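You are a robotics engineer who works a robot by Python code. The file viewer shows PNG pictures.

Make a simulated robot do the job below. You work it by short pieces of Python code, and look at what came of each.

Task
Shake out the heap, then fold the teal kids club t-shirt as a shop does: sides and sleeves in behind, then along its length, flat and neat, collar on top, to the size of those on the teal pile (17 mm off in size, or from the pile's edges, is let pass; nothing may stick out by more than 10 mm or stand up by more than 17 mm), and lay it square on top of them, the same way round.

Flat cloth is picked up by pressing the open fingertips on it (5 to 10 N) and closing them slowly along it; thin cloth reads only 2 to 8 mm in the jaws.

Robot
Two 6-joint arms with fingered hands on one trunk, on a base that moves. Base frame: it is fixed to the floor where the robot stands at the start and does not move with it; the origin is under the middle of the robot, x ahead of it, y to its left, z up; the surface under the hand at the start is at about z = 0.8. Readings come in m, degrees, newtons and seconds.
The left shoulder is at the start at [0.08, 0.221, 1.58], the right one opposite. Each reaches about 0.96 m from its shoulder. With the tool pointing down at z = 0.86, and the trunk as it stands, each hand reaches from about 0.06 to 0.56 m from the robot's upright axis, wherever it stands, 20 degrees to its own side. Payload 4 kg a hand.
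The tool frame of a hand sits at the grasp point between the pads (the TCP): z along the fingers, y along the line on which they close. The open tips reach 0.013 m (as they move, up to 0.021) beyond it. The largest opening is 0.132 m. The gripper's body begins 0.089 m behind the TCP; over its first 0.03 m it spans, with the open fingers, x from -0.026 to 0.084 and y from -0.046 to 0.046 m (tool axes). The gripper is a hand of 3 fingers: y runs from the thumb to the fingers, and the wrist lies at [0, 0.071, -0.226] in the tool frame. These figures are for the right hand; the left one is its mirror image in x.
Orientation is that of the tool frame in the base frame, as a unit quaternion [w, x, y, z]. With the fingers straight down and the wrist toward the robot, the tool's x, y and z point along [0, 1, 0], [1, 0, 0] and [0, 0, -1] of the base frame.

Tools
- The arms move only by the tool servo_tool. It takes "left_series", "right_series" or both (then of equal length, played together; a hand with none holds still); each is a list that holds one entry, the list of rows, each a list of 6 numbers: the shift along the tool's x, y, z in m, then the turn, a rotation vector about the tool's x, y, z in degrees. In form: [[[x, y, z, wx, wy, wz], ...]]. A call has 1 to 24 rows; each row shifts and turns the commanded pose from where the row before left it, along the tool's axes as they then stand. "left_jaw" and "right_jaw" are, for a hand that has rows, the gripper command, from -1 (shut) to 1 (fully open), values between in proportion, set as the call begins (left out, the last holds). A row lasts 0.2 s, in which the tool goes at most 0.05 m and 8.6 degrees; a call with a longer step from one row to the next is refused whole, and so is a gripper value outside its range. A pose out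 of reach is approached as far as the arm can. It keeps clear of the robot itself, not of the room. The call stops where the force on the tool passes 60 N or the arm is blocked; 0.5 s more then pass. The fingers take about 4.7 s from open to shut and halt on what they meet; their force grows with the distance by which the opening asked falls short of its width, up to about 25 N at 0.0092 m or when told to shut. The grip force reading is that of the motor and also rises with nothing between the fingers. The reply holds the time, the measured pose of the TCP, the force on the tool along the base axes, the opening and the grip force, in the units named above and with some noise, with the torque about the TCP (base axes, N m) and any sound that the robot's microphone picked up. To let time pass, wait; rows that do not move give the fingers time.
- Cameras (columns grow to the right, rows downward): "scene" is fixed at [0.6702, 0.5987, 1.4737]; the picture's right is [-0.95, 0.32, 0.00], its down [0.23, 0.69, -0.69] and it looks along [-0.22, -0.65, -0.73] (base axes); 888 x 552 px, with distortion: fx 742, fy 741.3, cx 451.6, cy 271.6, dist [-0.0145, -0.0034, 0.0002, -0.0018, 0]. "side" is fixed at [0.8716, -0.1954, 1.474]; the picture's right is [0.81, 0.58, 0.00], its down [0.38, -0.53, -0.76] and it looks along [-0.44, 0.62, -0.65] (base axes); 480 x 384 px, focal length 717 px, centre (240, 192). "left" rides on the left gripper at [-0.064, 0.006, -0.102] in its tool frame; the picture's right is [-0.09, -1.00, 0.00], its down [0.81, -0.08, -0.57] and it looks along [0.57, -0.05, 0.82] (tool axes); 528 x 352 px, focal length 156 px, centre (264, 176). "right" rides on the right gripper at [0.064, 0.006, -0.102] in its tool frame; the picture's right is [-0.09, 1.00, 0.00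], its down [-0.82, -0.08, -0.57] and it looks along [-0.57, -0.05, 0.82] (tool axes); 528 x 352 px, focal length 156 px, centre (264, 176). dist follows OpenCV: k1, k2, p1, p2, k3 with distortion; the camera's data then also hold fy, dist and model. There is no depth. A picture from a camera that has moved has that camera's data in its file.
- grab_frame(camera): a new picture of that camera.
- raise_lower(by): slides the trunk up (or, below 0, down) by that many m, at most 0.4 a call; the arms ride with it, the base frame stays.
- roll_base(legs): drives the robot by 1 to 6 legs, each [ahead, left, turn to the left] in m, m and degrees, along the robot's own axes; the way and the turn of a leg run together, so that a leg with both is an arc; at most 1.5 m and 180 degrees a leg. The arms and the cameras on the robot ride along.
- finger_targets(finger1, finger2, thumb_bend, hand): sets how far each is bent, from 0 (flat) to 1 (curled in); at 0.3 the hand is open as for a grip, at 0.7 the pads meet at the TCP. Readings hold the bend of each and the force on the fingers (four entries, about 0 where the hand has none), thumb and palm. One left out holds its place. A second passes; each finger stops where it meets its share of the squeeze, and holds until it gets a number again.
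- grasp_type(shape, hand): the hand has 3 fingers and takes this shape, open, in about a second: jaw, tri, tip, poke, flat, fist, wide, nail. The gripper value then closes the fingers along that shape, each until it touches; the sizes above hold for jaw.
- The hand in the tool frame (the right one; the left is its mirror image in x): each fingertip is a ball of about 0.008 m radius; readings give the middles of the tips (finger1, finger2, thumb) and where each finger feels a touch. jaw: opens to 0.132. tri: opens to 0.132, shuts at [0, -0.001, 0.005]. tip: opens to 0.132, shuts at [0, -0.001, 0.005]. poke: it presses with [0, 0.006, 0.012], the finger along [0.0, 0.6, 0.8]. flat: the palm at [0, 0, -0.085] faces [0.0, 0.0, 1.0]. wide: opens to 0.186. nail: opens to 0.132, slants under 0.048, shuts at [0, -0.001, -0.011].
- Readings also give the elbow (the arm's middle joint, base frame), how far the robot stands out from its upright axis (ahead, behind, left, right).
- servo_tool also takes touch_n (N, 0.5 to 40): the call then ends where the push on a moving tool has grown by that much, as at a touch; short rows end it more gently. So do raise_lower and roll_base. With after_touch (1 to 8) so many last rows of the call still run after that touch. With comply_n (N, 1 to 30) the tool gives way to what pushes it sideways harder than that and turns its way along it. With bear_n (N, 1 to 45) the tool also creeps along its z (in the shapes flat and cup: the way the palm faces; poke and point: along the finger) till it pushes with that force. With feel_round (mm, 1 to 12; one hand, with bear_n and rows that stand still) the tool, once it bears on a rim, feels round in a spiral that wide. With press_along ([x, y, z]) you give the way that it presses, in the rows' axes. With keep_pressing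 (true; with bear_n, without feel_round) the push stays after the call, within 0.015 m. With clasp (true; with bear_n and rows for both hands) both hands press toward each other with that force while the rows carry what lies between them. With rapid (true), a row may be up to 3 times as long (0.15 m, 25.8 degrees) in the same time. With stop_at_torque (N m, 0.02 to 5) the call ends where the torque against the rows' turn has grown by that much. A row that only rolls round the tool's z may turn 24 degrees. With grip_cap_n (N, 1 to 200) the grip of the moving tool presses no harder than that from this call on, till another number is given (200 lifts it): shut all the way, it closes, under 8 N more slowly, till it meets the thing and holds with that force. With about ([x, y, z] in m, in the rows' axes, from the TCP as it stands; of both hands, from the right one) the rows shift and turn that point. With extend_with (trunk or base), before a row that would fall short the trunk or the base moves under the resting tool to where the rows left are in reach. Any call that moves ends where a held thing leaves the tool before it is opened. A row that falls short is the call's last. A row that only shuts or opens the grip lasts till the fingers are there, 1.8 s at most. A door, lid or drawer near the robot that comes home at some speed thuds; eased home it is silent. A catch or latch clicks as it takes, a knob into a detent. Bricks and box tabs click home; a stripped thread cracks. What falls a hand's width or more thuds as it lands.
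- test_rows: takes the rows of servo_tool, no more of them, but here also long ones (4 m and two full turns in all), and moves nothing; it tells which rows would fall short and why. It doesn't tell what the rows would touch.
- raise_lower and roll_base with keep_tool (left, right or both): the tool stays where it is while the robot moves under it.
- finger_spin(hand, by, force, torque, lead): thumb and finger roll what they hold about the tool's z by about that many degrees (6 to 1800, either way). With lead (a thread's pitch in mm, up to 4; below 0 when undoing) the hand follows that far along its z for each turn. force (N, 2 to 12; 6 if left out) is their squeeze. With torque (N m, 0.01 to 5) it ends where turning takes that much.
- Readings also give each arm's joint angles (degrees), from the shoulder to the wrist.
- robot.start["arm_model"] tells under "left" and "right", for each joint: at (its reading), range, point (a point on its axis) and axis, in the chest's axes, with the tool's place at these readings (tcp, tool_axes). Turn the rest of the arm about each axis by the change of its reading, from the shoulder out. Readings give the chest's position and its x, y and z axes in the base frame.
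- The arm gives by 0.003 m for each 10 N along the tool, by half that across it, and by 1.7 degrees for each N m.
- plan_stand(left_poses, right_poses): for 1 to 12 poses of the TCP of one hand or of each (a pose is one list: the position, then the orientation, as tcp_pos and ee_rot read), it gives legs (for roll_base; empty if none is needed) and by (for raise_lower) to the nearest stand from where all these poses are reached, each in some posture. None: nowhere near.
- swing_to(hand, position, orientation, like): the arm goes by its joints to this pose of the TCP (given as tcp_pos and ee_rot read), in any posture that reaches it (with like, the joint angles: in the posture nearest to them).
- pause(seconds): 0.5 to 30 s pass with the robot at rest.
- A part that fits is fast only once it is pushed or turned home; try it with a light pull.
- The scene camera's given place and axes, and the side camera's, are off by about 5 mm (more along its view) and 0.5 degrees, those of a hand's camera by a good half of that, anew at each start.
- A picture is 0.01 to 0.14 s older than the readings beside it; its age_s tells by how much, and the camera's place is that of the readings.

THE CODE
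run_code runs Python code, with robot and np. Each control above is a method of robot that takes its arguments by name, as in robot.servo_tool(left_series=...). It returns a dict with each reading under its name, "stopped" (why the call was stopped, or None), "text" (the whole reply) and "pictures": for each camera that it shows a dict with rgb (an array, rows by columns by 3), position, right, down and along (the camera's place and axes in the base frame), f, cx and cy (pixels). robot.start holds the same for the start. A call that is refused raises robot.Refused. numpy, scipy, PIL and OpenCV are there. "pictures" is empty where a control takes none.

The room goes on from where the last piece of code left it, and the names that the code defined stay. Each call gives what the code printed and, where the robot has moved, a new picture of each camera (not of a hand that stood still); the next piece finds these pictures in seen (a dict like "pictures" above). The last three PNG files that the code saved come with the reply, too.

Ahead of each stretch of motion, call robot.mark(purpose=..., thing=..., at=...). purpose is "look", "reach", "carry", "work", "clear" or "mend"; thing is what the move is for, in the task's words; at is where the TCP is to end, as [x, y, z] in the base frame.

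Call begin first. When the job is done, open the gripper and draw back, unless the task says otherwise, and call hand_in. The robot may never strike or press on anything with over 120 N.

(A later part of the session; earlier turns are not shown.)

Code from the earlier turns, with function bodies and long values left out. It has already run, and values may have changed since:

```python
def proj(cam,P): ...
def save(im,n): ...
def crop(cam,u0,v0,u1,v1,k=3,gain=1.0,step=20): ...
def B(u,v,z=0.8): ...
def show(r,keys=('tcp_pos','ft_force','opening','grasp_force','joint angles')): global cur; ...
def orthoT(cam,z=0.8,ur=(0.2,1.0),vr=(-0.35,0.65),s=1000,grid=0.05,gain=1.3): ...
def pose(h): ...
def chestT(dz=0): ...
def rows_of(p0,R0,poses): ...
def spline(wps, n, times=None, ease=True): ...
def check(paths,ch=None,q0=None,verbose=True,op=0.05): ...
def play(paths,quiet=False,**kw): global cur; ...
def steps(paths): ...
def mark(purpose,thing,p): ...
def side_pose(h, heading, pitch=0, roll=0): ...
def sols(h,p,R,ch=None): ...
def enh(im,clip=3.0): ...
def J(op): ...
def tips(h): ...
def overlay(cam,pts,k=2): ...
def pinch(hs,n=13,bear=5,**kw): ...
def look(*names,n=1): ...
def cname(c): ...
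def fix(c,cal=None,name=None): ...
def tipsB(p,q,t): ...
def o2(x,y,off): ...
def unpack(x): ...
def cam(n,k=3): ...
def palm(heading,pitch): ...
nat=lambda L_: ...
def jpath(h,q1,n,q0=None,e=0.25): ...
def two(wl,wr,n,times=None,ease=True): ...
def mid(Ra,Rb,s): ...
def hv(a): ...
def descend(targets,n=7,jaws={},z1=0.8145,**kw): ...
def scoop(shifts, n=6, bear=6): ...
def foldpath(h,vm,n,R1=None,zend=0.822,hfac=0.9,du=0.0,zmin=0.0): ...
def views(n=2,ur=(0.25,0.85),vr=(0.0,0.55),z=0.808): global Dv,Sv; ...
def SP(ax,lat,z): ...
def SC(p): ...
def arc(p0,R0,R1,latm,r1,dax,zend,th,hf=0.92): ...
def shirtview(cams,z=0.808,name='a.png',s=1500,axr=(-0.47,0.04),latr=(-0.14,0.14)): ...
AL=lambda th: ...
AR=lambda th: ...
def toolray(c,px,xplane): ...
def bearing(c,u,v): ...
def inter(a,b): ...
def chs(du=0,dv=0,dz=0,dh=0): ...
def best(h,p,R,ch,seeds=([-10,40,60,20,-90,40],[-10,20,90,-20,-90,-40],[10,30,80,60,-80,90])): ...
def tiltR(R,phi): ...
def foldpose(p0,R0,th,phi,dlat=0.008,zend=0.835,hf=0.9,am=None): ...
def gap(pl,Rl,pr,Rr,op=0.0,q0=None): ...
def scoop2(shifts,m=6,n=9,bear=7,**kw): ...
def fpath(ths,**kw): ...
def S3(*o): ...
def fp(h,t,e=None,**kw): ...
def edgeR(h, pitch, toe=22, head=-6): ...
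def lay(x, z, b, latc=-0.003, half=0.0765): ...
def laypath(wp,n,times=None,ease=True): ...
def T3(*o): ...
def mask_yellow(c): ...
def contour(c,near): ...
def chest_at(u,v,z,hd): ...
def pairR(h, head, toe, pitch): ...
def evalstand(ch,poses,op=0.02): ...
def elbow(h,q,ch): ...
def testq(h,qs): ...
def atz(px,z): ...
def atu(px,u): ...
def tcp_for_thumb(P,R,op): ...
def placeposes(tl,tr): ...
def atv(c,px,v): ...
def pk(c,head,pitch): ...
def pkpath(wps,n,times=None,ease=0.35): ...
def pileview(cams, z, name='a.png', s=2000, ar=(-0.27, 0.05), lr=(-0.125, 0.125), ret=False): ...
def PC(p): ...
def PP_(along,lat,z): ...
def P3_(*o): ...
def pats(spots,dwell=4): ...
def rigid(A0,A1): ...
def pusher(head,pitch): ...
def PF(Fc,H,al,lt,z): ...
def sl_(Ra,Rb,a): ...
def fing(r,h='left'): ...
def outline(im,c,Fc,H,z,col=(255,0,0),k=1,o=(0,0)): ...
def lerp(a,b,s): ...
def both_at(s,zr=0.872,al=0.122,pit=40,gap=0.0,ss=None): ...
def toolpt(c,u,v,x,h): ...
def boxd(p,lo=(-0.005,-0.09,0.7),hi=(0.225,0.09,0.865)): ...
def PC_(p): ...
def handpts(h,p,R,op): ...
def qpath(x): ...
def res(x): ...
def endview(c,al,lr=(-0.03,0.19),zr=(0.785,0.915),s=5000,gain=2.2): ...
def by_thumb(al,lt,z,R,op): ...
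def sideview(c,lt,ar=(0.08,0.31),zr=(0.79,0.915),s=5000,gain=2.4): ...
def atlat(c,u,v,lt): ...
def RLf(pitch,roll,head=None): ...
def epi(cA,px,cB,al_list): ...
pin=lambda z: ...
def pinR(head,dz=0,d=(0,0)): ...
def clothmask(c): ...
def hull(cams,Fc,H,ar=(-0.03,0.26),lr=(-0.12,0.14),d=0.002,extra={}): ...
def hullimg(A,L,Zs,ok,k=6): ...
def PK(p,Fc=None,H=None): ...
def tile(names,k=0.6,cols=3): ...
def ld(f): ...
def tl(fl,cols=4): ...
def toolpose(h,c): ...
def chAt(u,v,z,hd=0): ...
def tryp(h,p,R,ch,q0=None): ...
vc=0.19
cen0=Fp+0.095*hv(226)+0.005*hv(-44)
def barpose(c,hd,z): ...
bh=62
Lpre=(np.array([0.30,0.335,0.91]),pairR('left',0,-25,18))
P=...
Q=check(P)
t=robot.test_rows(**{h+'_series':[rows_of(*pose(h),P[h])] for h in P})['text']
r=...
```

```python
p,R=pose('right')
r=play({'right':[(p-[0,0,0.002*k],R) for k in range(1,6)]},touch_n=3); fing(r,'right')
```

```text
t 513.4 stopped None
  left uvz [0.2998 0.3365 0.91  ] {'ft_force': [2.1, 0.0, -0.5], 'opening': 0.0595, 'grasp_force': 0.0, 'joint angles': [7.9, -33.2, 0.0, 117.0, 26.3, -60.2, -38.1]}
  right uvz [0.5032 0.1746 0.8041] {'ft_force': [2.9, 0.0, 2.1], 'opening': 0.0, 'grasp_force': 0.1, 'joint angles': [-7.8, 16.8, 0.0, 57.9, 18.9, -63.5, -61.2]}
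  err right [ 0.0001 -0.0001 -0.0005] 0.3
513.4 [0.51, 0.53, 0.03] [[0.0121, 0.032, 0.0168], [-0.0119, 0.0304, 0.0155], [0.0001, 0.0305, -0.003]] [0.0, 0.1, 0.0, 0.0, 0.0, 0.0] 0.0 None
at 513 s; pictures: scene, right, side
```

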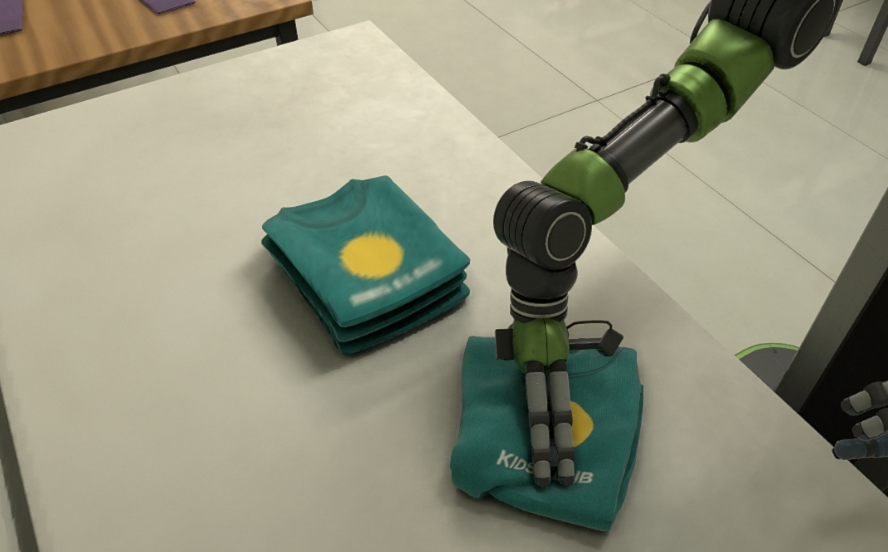

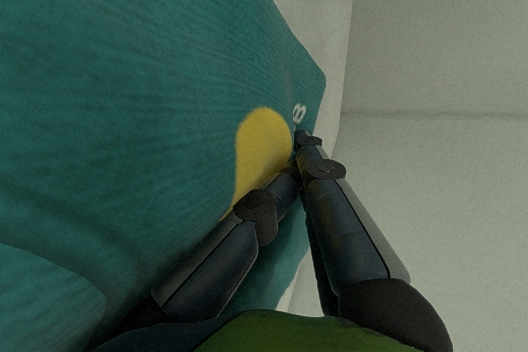

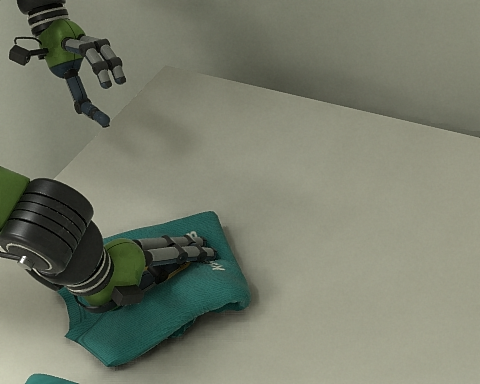

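```python
p,R=pose('right'); z=0.803
cm=np.array([0.345,vc-0.005,0])
def barpath(c0,h0,c1,h1,n,z):
    s=np.arange(1,n+1)/n; s=s-0.4*np.sin(2*np.pi*s)/(2*np.pi)
    return [barpose(c0+(c1-c0)*a,h0+(h1-h0)*a,z) for a in s]
mark('mend','teal kids club t-shirt',barpose(cm,bh-45,z)[0])
P={'right':barpath(cen0,bh,cm,bh-45,18,z)}; steps(P); check(P)
r=play(P); fing(r,'right')
S=cam('scene',4);Sd=cam('side',4);Lc=cam('left',3)
a=orthoT(S,0.812,(0.15,0.55),(0.0,0.4),s=2000,grid=0.05); b=orthoT(Sd,0.812,(0.15,0.55),(0.0,0.4),s=2000,grid=0.05)
save(np.hstack([a,b]),'a.png'); save(crop(Lc,0,0,528,352,2,1.6),'b.png')
```

```text
right 18 max step 0.0096 3.48
right maxerr 0.0000 at 9 qmin [-35.  -7.  58.  -7. -63. -59.] qmax [ -8.  16.  87.  19. -58.  20.] maxdq 6.4 end [-35.  -7.  87.  -7. -60.  20.]
arm gap [ 0.072 17.     6.     4.   ]
t 517.5 stopped None
  left uvz [0.2994 0.3366 0.9102] {'ft_force': [2.0, 0.1, -0.5], 'opening': 0.0595, 'grasp_force': 0.0, 'joint angles': [7.8, -33.2, 0.0, 116.9, 26.3, -60.2, -38.1]}
  right uvz [0.3811 0.1962 0.8028] {'ft_force': [4.0, 1.2, 1.6], 'opening': 0.0, 'grasp_force': 0.1, 'joint angles': [-34.7, -8.0, 0.0, 87.3, -7.3, -59.2, 20.1]}
  err right [ 0.0002  0.0002 -0.0002] 0.2
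517.5 [0.51, 0.53, 0.03] [[0.0121, 0.032, 0.0168], [-0.0119, 0.0304, 0.0155], [0.0001, 0.0305, -0.003]] [0.0, 0.0, 0.0, 0.1, 0.0, 0.0] 0.0 None
at 518 s; pictures: scene, right, side, a.png, b.png
```

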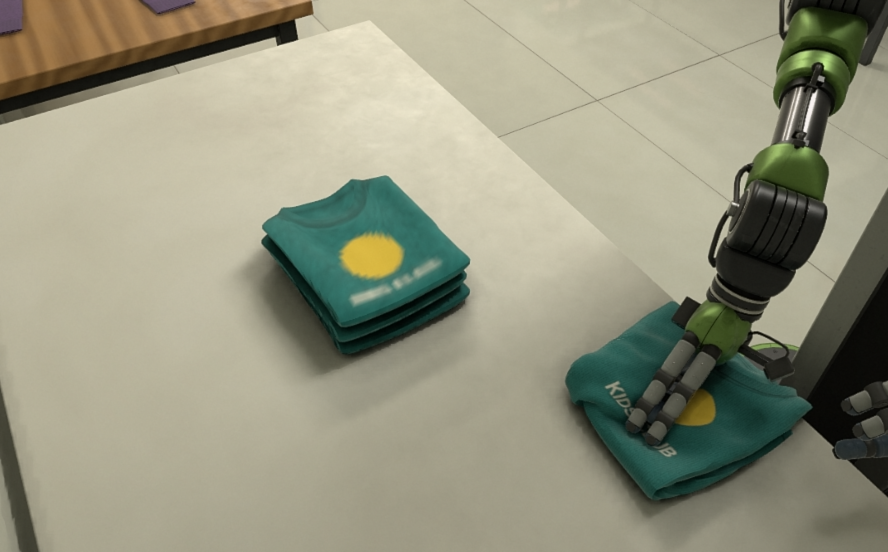

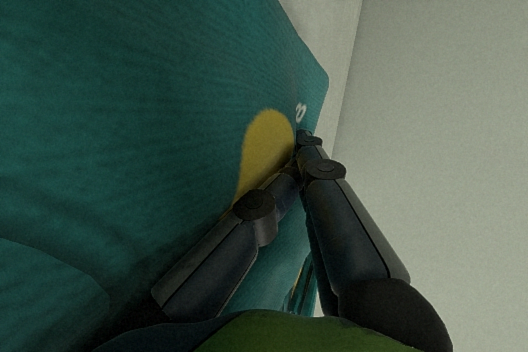

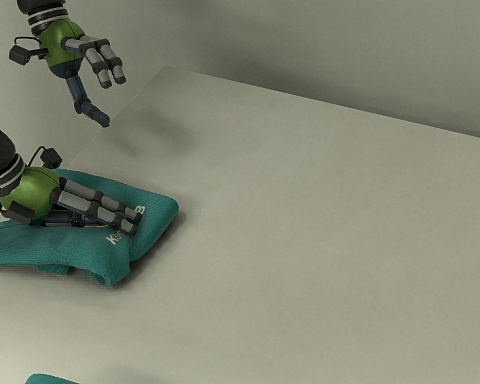

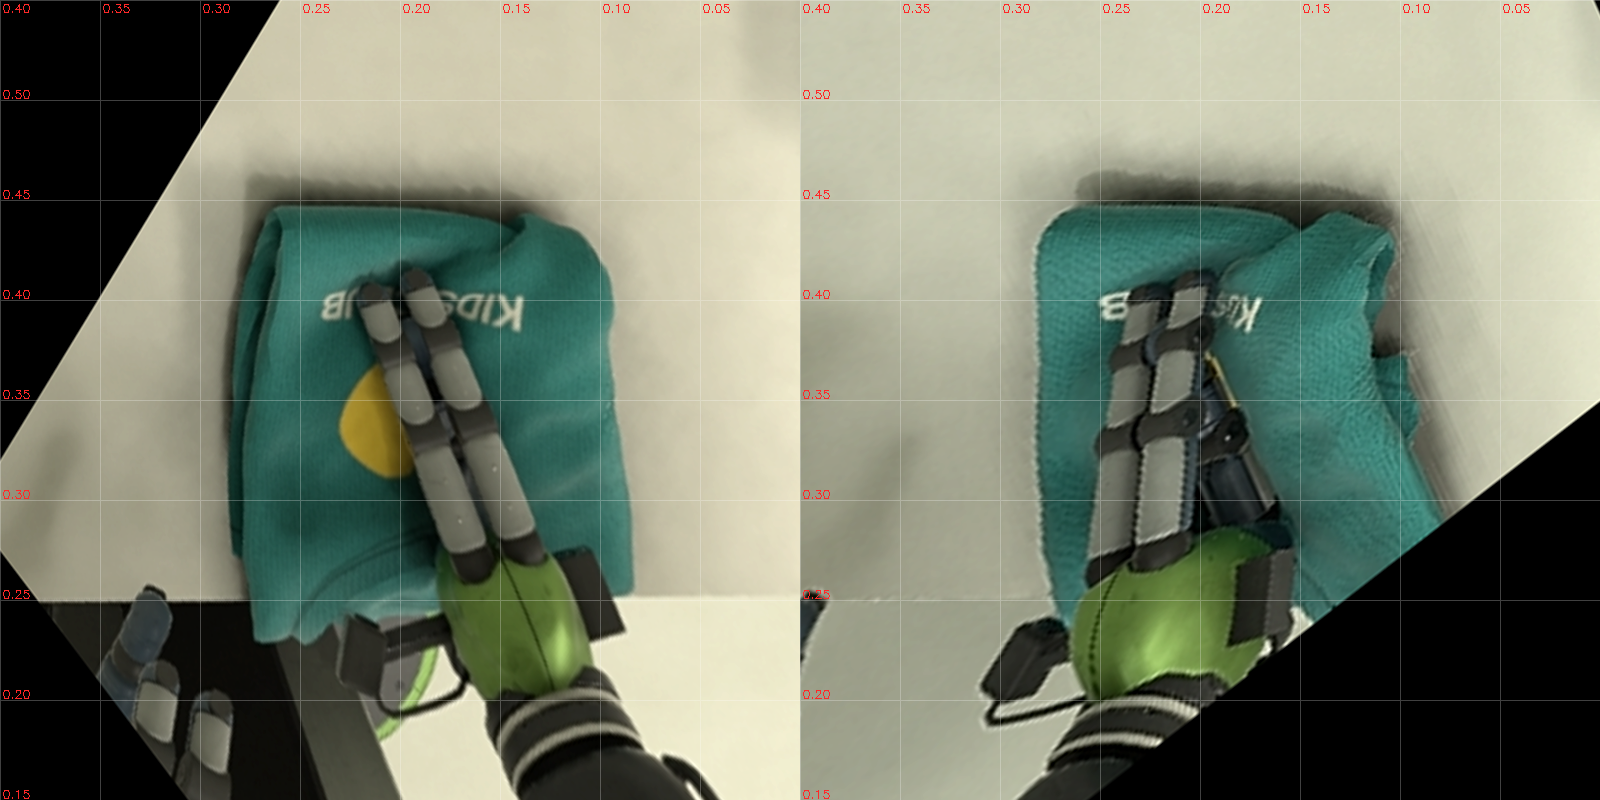

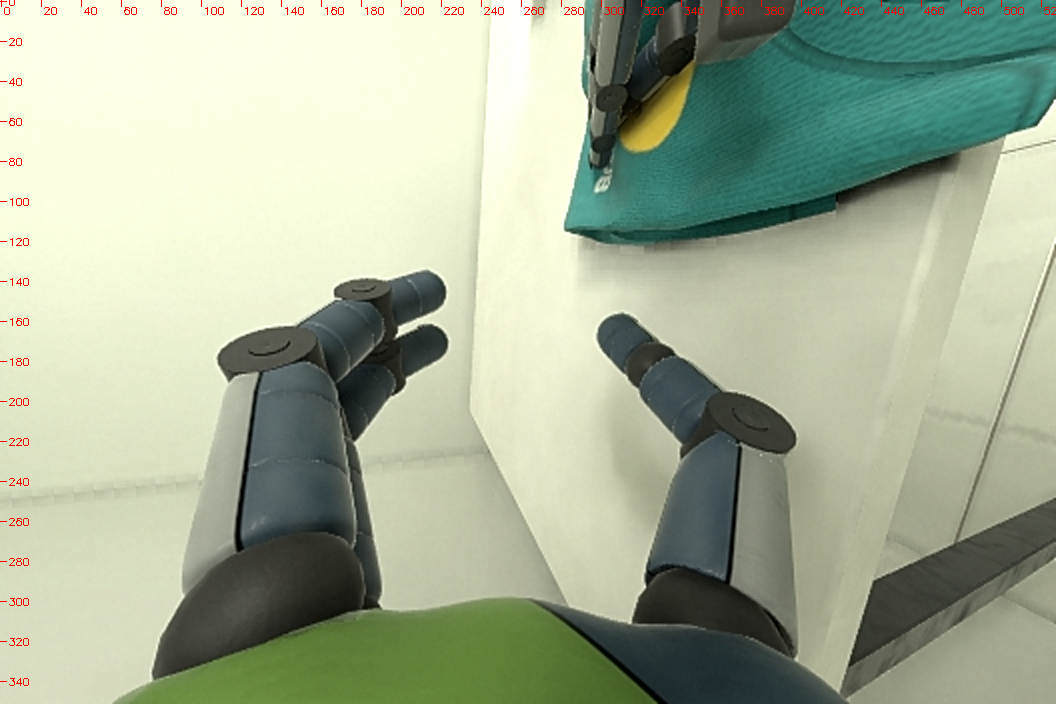

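```python
c2=cm-[0.036,0,0]
mark('mend','teal kids club t-shirt',barpose(c2,bh-45,0.803)[0])
pr=barpath(cm,bh-45,c2,bh-45,5,0.803); pe,Re=pr[-1]
pr+=[(pe+[0,0,0.004],Re),(pe+[0,0,0.018],Re),(pe+[-0.004,-0.004,0.045],Re),(pe+[-0.02,-0.018,0.07],Re),(pe+[-0.045,-0.04,0.085],Re)]
P={'right':pr}; steps(P); check(P)
r=play(P)
r=robot.grasp_type(shape='jaw',hand='right'); show(r); fing(r,'right')
S=cam('scene',4);Sd=cam('side',4);Lc=cam('left',3);Rc=cam('right',3)
a=orthoT(S,0.803,(0.15,0.55),(0.0,0.4),s=2000,grid=0.05); b=orthoT(Rc,0.803,(0.15,0.55),(0.0,0.4),s=2000,grid=0.05)
save(np.hstack([a,b]),'a.png')
```

```text
right 10 max step 0.0365 0.19
right maxerr 0.0000 at 0 qmin [-38. -23.  87.  -9. -71.  20.] qmax [-35.  -8. 114.  -7. -60.  24.] maxdq 7.2 end [-38. -23. 114.  -7. -71.  22.]
arm gap [0.072 0.    6.    4.   ]
t 520.5 stopped None
  left uvz [0.2996 0.3367 0.9101] {'ft_force': [1.7, 0.0, -1.1], 'opening': 0.0595, 'grasp_force': 0.0, 'joint angles': [7.8, -33.2, 0.0, 116.9, 26.3, -60.2, -38.1]}
  right uvz [0.2996 0.156  0.8883] {'ft_force': [2.0, 1.4, 0.0], 'opening': 0.0, 'grasp_force': 0.1, 'joint angles': [-38.1, -23.9, 0.0, 114.7, -7.8, -71.0, 22.2]}
  err right [-0.0002  0.      0.0003] 0.0
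t 521.4 stopped None
  left uvz [0.2993 0.3365 0.9103] {'ft_force': [1.8, -0.1, -1.0], 'opening': 0.0595, 'grasp_force': 0.1, 'joint angles': [7.8, -33.2, 0.0, 116.9, 26.3, -60.2, -38.1]}
  right uvz [0.2993 0.156  0.8883] {'ft_force': [2.4, 1.5, 0.6], 'opening': 0.132, 'grasp_force': 0.0, 'joint angles': [-38.1, -23.9, 0.0, 114.6, -7.9, -71.0, 22.2]}
521.4 [0.28, 0.3, 0.05] [[0.0121, 0.0739, 0.0065], [-0.0121, 0.0719, 0.0076], [0.0001, -0.072, 0.0076]] [0.0, 0.1, 0.0, 0.1, 0.1, 0.1] 0.132 None
at 522 s; pictures: scene, right, side, a.png
```

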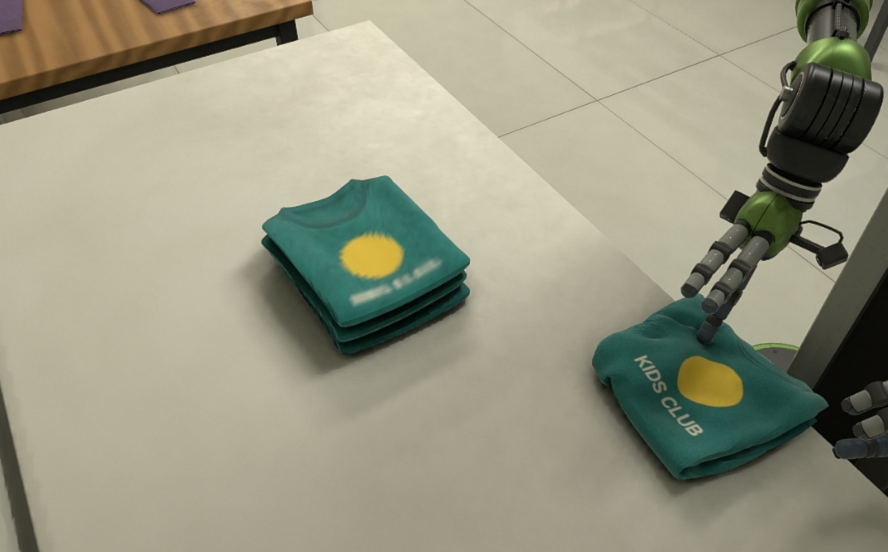

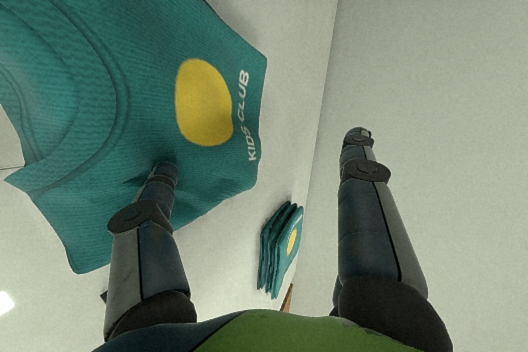

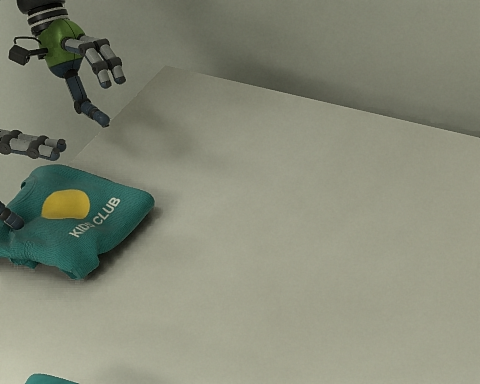

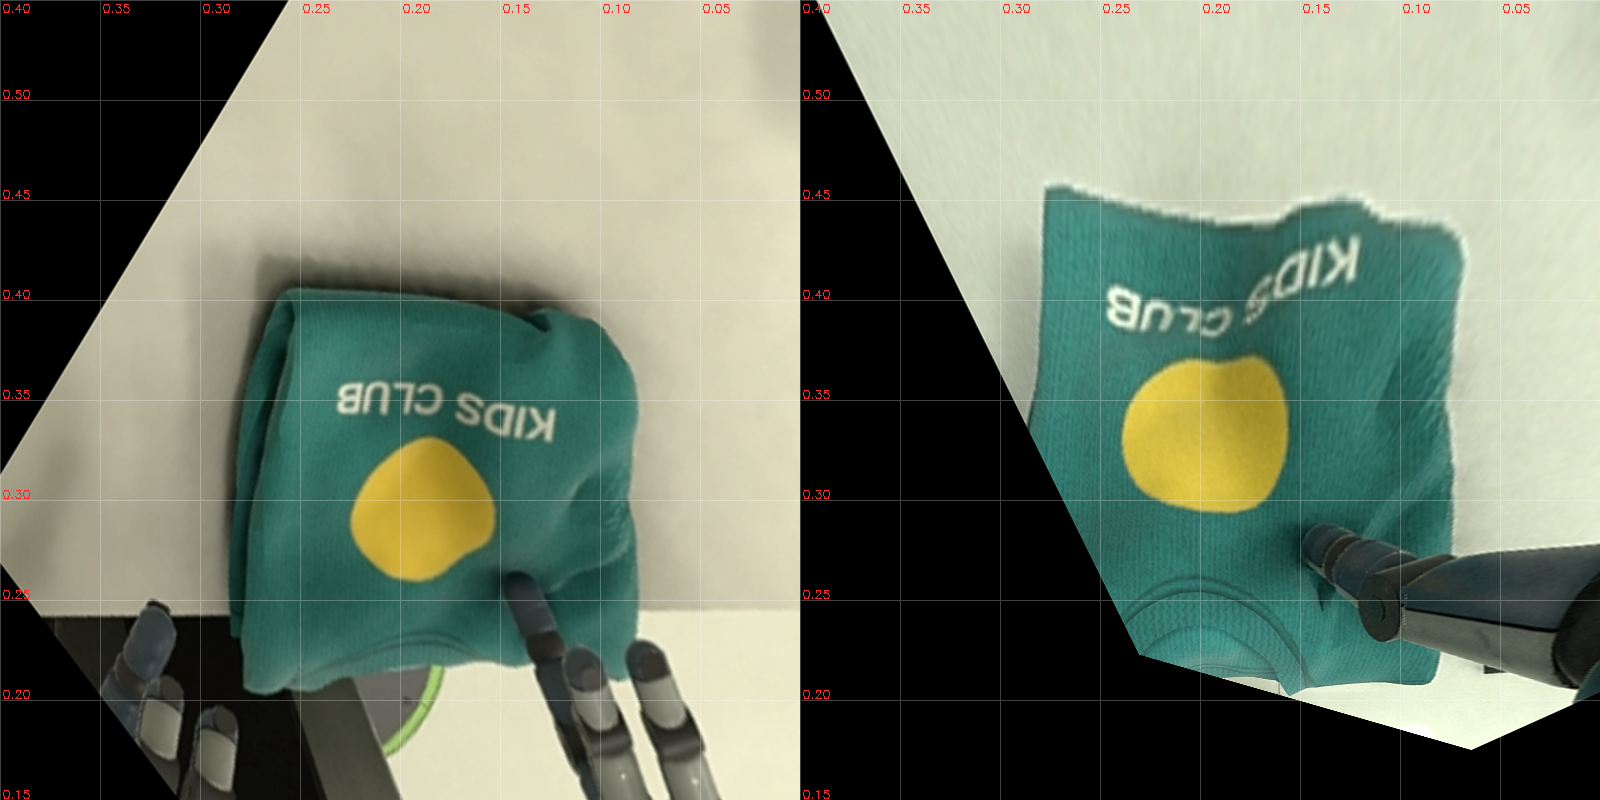

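```python
RL0=pairR('left',0,-27,12); RR0=pairR('right',0,27,12)
pL=np.array([0.155,0.278,0.812]); pR=np.array([0.155,0.098,0.812])
P={'left':spline([pose('left'),(np.array([0.26,0.32,0.91]),pose('left')[1]),(np.array([0.18,0.288,0.875]),RL0),(pL,RL0)],12,times=[0,1,2.4,3.6]),
   'right':spline([pose('right'),(np.array([0.275,0.142,0.908]),pose('right')[1]),(np.array([0.18,0.105,0.885]),RR0),(pR,RR0)],12,times=[0,1,2.4,3.6])}
steps(P); Q=check(P); print([elbow(h,Q[h][-1],chestT()) for h in Q])
t=robot.test_rows(**{h+'_series':[rows_of(*pose(h),P[h])] for h in P})['text']; print(t)
if 'short' not in t:
    mark('mend','teal kids club t-shirt',pR)
    r=play(P,left_jaw=J(0.07),right_jaw=J(0.07))
    S=cam('scene',4);Lc=cam('left',3);Rc=cam('right',3)
    save(crop(Lc,0,0,528,352,2,1.8),'a.png'); save(crop(Rc,0,0,528,352,2,1.8),'b.png')
```

```text
left 12 max step 0.0304 1.83
right 12 max step 0.0362 5.92
left maxerr 0.0000 at 2 qmin [-71. -47.  98. -49. -60. -38.] qmax [  7. -34. 119.  26. -24.  84.] maxdq 31.5 end [-71. -43.  98. -49. -31.  84.]
right maxerr 0.0000 at 6 qmin [-67. -47.  98. -47. -73.  21.] qmax [-38. -24. 121.  -8. -27.  79.] maxdq 16.3 end [-67. -43.  98. -47. -29.  79.]
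arm gap [0.085 1.    4.    4.   ]
[array([ 0.002,  0.434, -0.301]), array([-0.014, -0.432, -0.3  ])]
every row is in reach
left fingertips at the last pose, as now bent (base frame): [[0.103, 0.293, 0.848], [0.109, 0.317, 0.846], [0.09, 0.302, 0.772]]
right fingertips at the last pose, as now bent (base frame): [[0.144, 0.147, 0.879], [0.158, 0.127, 0.881], [0.117, 0.128, 0.736]]
t 524.9 stopped None
  left uvz [0.156  0.278  0.8116] {'ft_force': [1.8, -0.1, -0.8], 'opening': 0.0694, 'grasp_force': 0.0, 'joint angles': [-78.2, -42.6, 0.0, 97.5, -50.7, -36.3, 91.0]}
  right uvz [0.1547 0.0989 0.8121] {'ft_force': [3.0, 0.9, 0.1], 'opening': 0.0693, 'grasp_force': 0.1, 'joint angles': [-75.2, -43.1, 0.0, 97.7, -50.7, -33.5, 88.8]}
  err left [ 0.001   0.     -0.0004] 0.5
  err right [-0.0003  0.0009  0.0001] 0.3
at 525 s; pictures: scene, right, left, side, a.png, b.png
```

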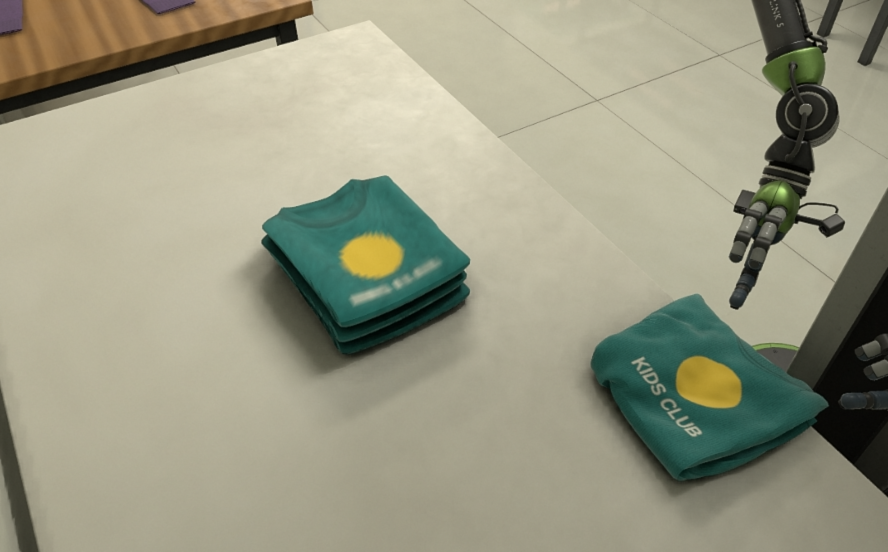

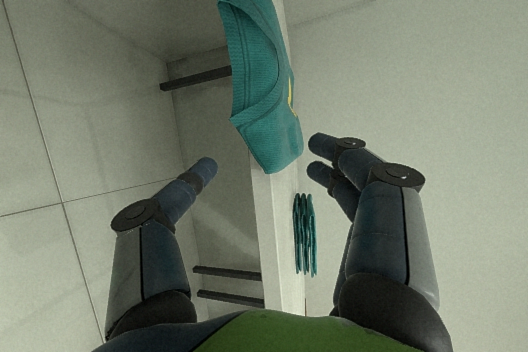

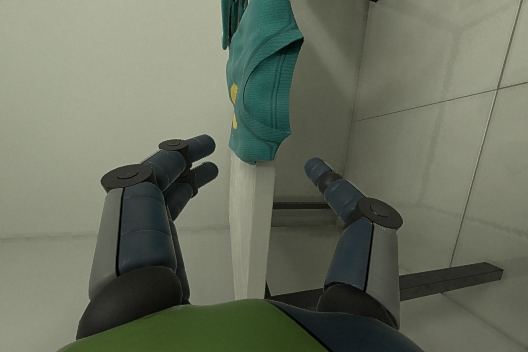

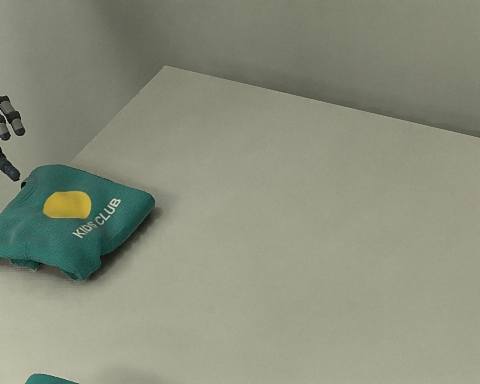

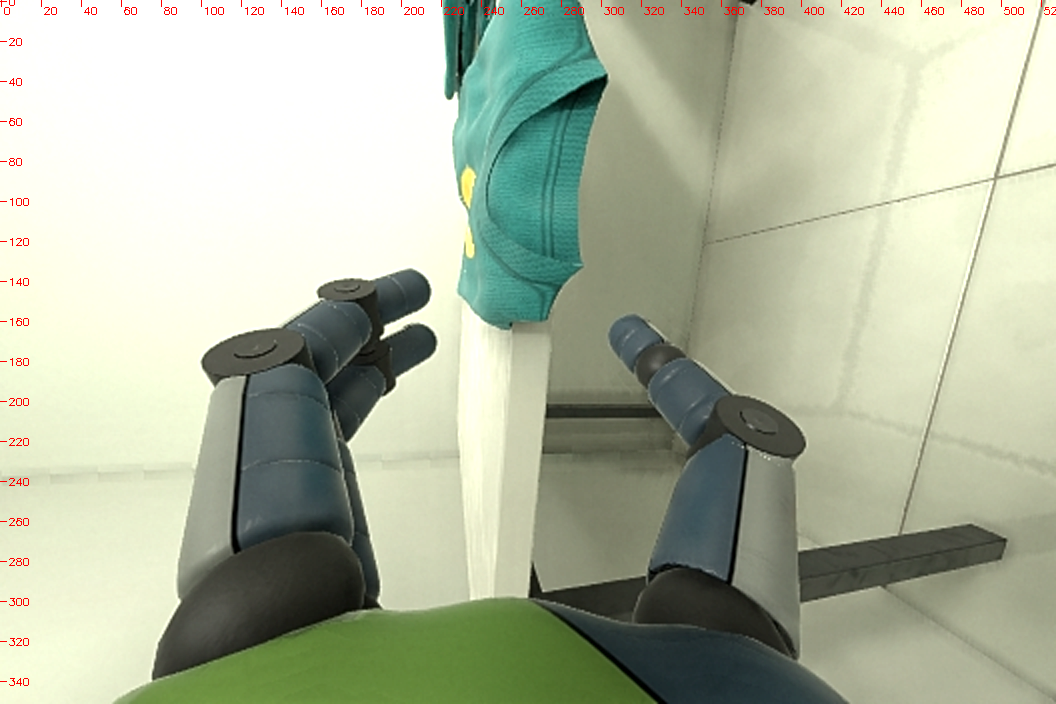

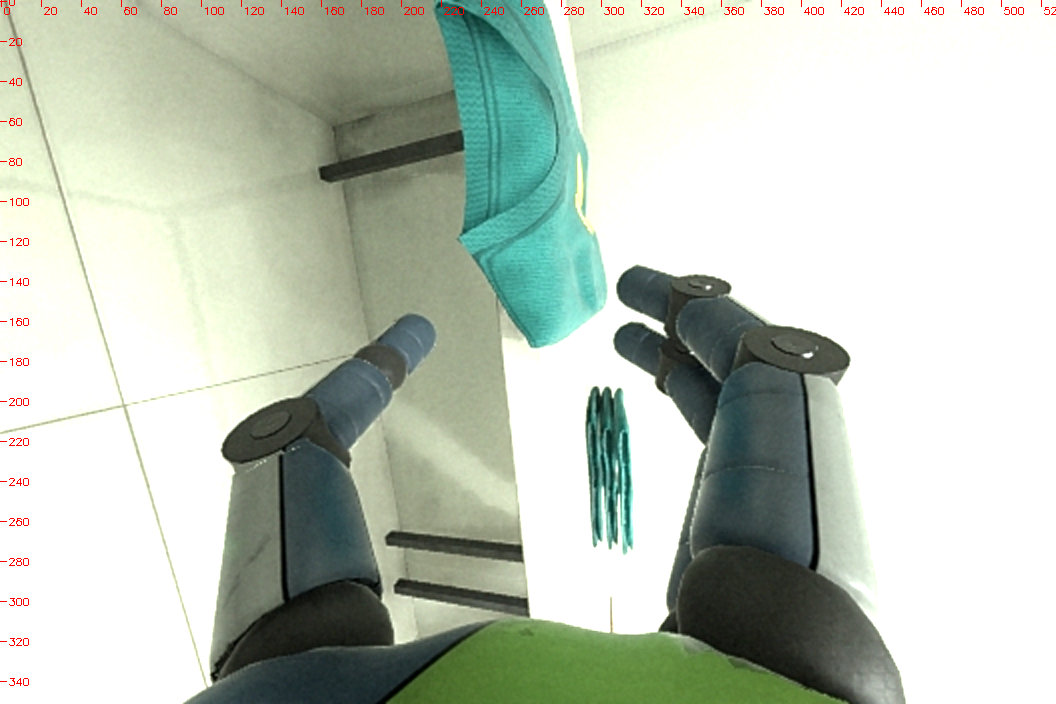

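```python
print('far neck',T3((Rc,230,119),(Lc,303,38)))
print('near neck',T3((Lc,290,132),(Rc,217,3)))
print('near sh',T3((Lc,272,160),(S,828,405)))
print('far sh',T3((Rc,268,173),(S,699,295)))
save(crop(Lc,210,90,320,190,8,1.8,10),'a.png'); save(crop(Rc,210,90,320,190,8,1.3,10),'b.png'); save(crop(S,670,280,860,490,5,1.5,10),'c.png')
for c in (Lc,Rc): print([proj(c,B(0.2385,v,z)).round() for v in (0.09,0.29) for z in (0.7995,0.7695)])
```

```text
far neck (array([0.2062, 0.1483, 0.7665]), [1.8, 1.9])
near neck (array([0.1907, 0.2451, 0.7758]), [0.6, 0.7])
near sh (array([0.1951, 0.2744, 0.7901]), [0.1, 0.0])
far sh (array([0.2126, 0.0871, 0.8034]), [1.9, 1.7])
[array([266.,  -7.]), array([291.,   1.]), array([254., 170.]), array([276., 171.])]
[array([268., 167.]), array([247., 168.]), array([253., -11.]), array([229.,  -2.])]
at 525 s; pictures: a.png, b.png, c.png
```

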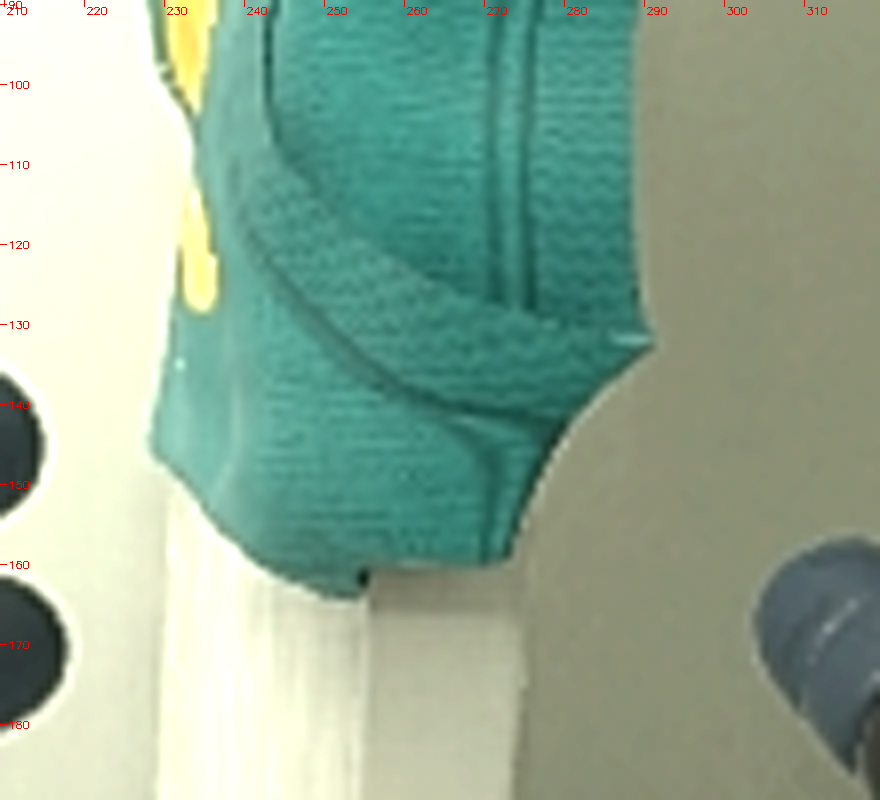

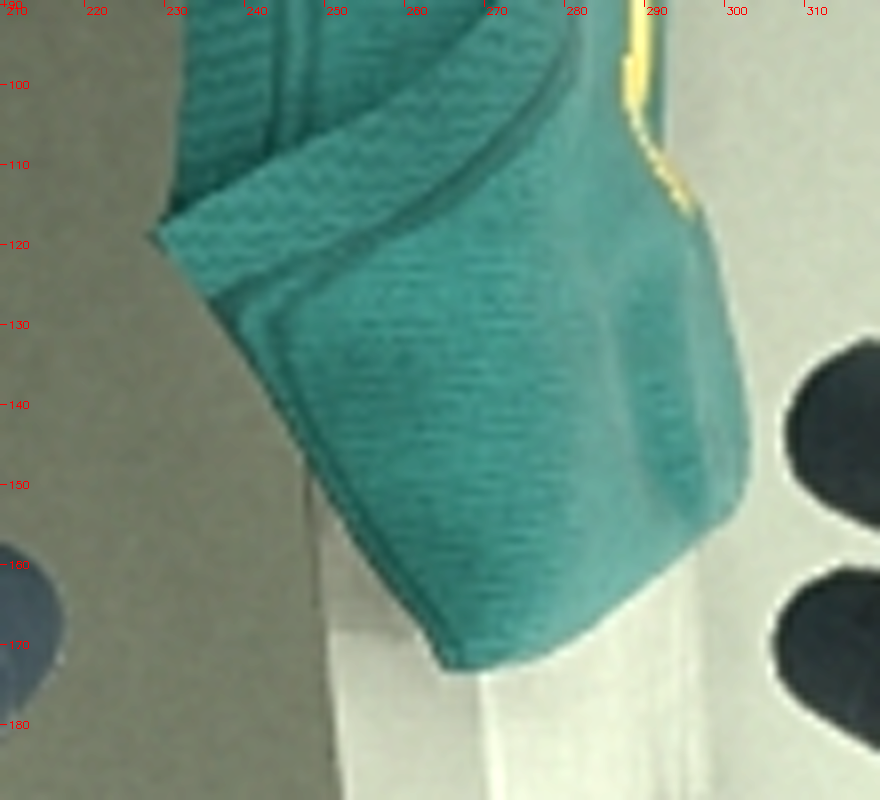

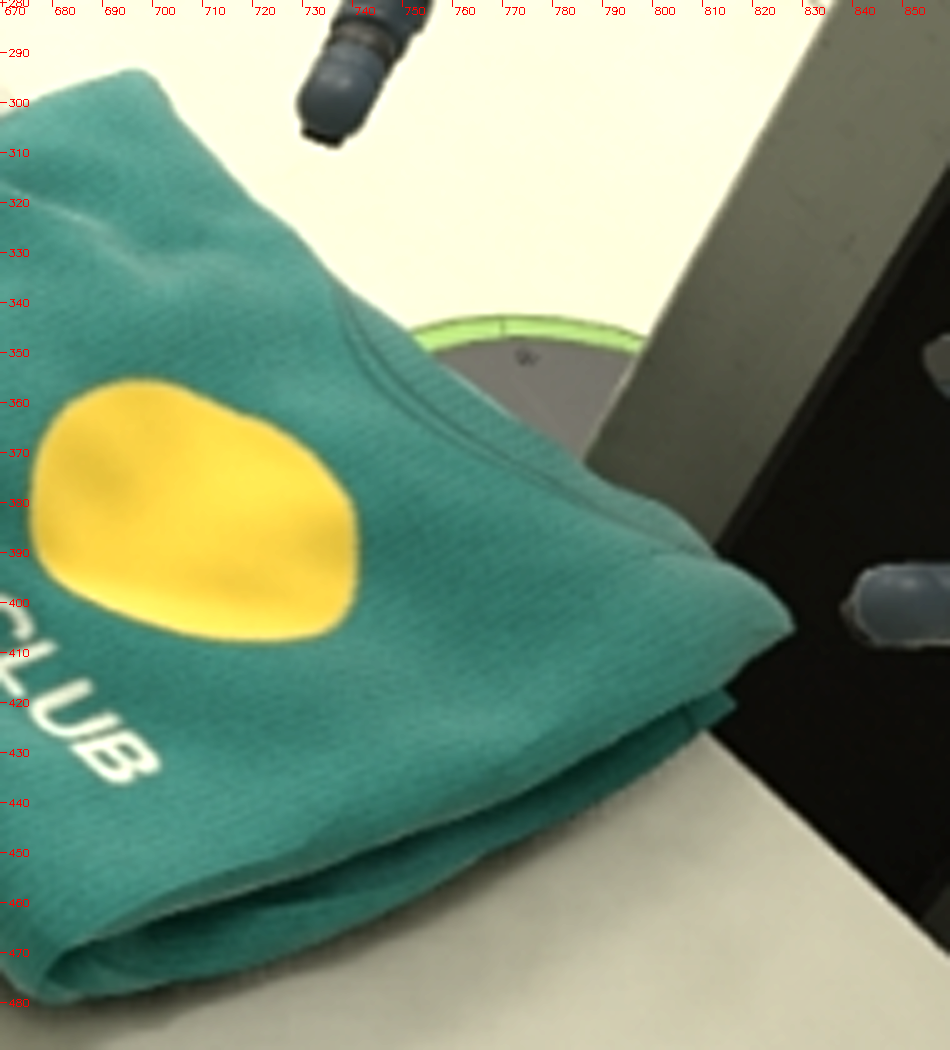

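```python
gL=np.array([0.213,0.260,0.805]); gR=np.array([0.220,0.117,0.804])
P={'left':spline([pose('left'),(np.array([0.178,0.274,0.801]),RL0),(gL-[0,0,0.002],RL0)],8),'right':spline([pose('right'),(np.array([0.18,0.102,0.802]),RR0),(gR-[0,0,0.001],RR0)],8)}
steps(P); Q=check(P)
t=robot.test_rows(**{h+'_series':[rows_of(*pose(h),P[h])] for h in P})['text']; print(t)
if 'short' not in t:
    mark('mend','teal kids club t-shirt',gR)
    r=play(P)
    Lc=cam('left',3);Rc=cam('right',3)
    save(np.hstack([crop(Lc,160,60,400,260,3,1.8),crop(Rc,130,60,370,260,3,1.5)]),'a.png')
```

```text
left 8 max step 0.01 0.17
right 8 max step 0.0113 0.1
left maxerr 0.0000 at 0 qmin [-64. -42.  94. -47. -27.  14.] qmax [-35. -36.  97.  -4. -17.  77.] maxdq 15.8 end [-35. -36.  94.  -4. -19.  14.]
right maxerr 0.0000 at 1 qmin [-60. -42.  94. -44. -24.   3.] qmax [-31. -35.  97.   4. -17.  70.] maxdq 19.2 end [-31. -35.  94.   4. -20.   3.]
arm gap [0.078 7.    4.    4.   ]
every row is in reach
left fingertips at the last pose, as now bent (base frame): [[0.164, 0.288, 0.845], [0.17, 0.311, 0.842], [0.149, 0.296, 0.759]]
right fingertips at the last pose, as now bent (base frame): [[0.196, 0.175, 0.844], [0.211, 0.156, 0.842], [0.184, 0.161, 0.758]]
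t 527.8 stopped None
  left uvz [0.2132 0.2593 0.8031] {'ft_force': [1.5, -0.1, -1.2], 'opening': 0.0694, 'grasp_force': 0.1, 'joint angles': [-36.8, -36.0, 0.0, 94.3, -7.3, -18.8, 18.4]}
  right uvz [0.2197 0.1168 0.8019] {'ft_force': [2.8, 0.3, 0.2], 'opening': 0.0693, 'grasp_force': 0.0, 'joint angles': [-32.6, -35.4, 0.0, 94.1, 0.3, -19.4, 7.9]}
  err left [ 0.0002 -0.0007  0.0001] 0.2
  err right [-0.0003 -0.0002 -0.0011] 0.5
at 528 s; pictures: scene, right, left, side, a.png
```

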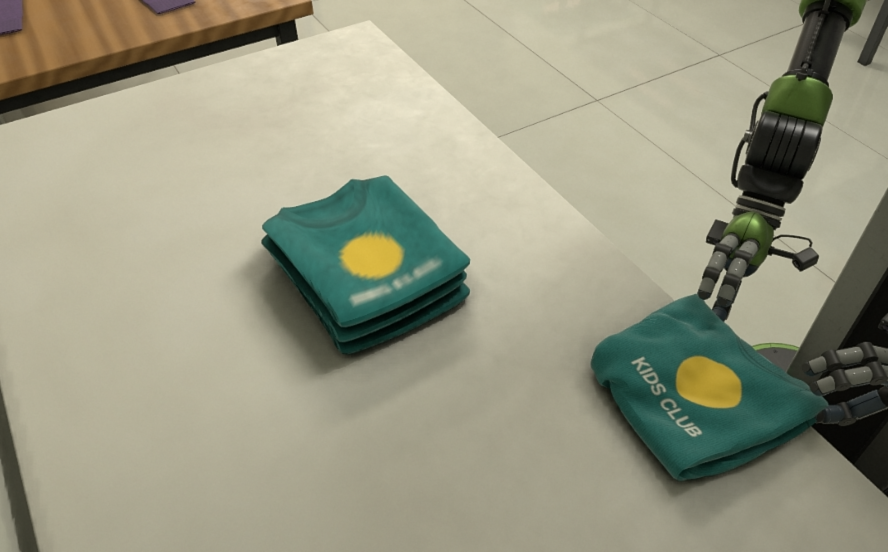

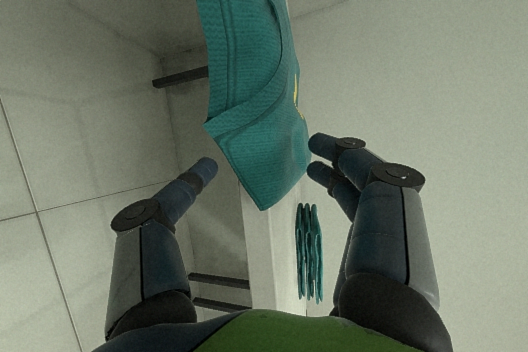

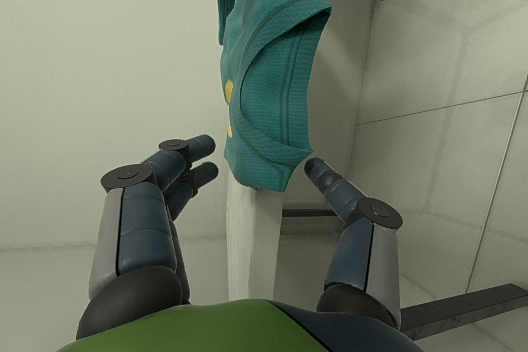

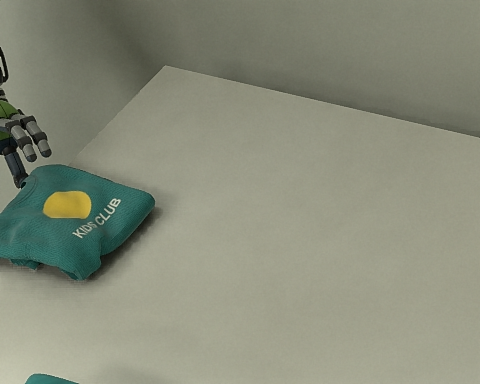

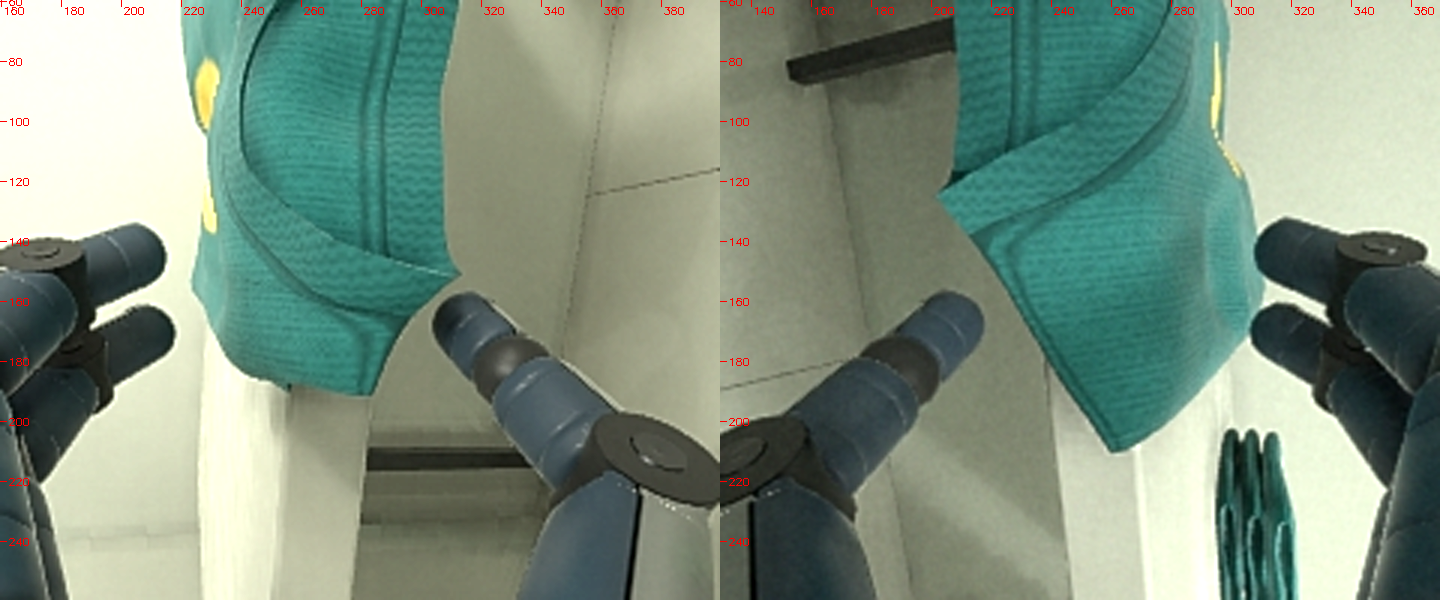

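```python
pl,Rl=pose('left'); pr,Rr=pose('right')
gL=np.array([0.215,0.259,0.808]); gR=np.array([0.2245,0.117,0.808])
n=14
P={'left':[(pl+(gL-pl)*np.array([min(1,k/2),min(1,k/2),min(1,k/8)]),Rl) for k in range(1,n+1)],'right':[(pr+(gR-pr)*np.array([min(1,k/2),min(1,k/2),min(1,k/8)]),Rr) for k in range(1,n+1)]}
r=play(P,left_jaw=-1,right_jaw=-1,grip_cap_n=14); fing(r,'left'); fing(r,'right')
Lc=cam('left',3);Rc=cam('right',3)
save(np.hstack([crop(Lc,160,60,400,260,3,1.8),crop(Rc,130,60,370,260,3,1.5)]),'a.png')
```

```text
t 531.1 stopped None
  left uvz [0.2146 0.2595 0.8073] {'ft_force': [1.9, 0.1, -0.6], 'opening': 0.0, 'grasp_force': 5.5, 'joint angles': [-36.1, -36.2, 0.0, 95.2, -5.9, -19.4, 16.5]}
  right uvz [0.2253 0.1169 0.8076] {'ft_force': [2.6, 0.9, 0.9], 'opening': 0.0, 'grasp_force': 13.8, 'joint angles': [-30.8, -35.3, 0.0, 95.2, 3.5, -20.6, 3.5]}
  err left [-0.0004  0.0005 -0.0007] 0.0
  err right [ 0.0008 -0.0001 -0.0004] 0.2
531.1 [0.7, 0.68, 0.7] [[-0.0124, 0.0082, 0.0072], [0.0119, 0.0115, 0.0063], [0.0001, -0.0099, 0.005]] [0.1, 0.0, 0.0, 0.1, 0.0, 0.0] 0.0 None
531.1 [0.7, 0.69, 0.7] [[0.0115, 0.0081, 0.0069], [-0.0118, 0.0089, 0.0072], [-0.0002, -0.0091, 0.0047]] [0.0, 0.1, 0.0, 0.1, 0.0, 0.0] 0.0 None
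at 532 s; pictures: scene, right, left, side, a.png
```

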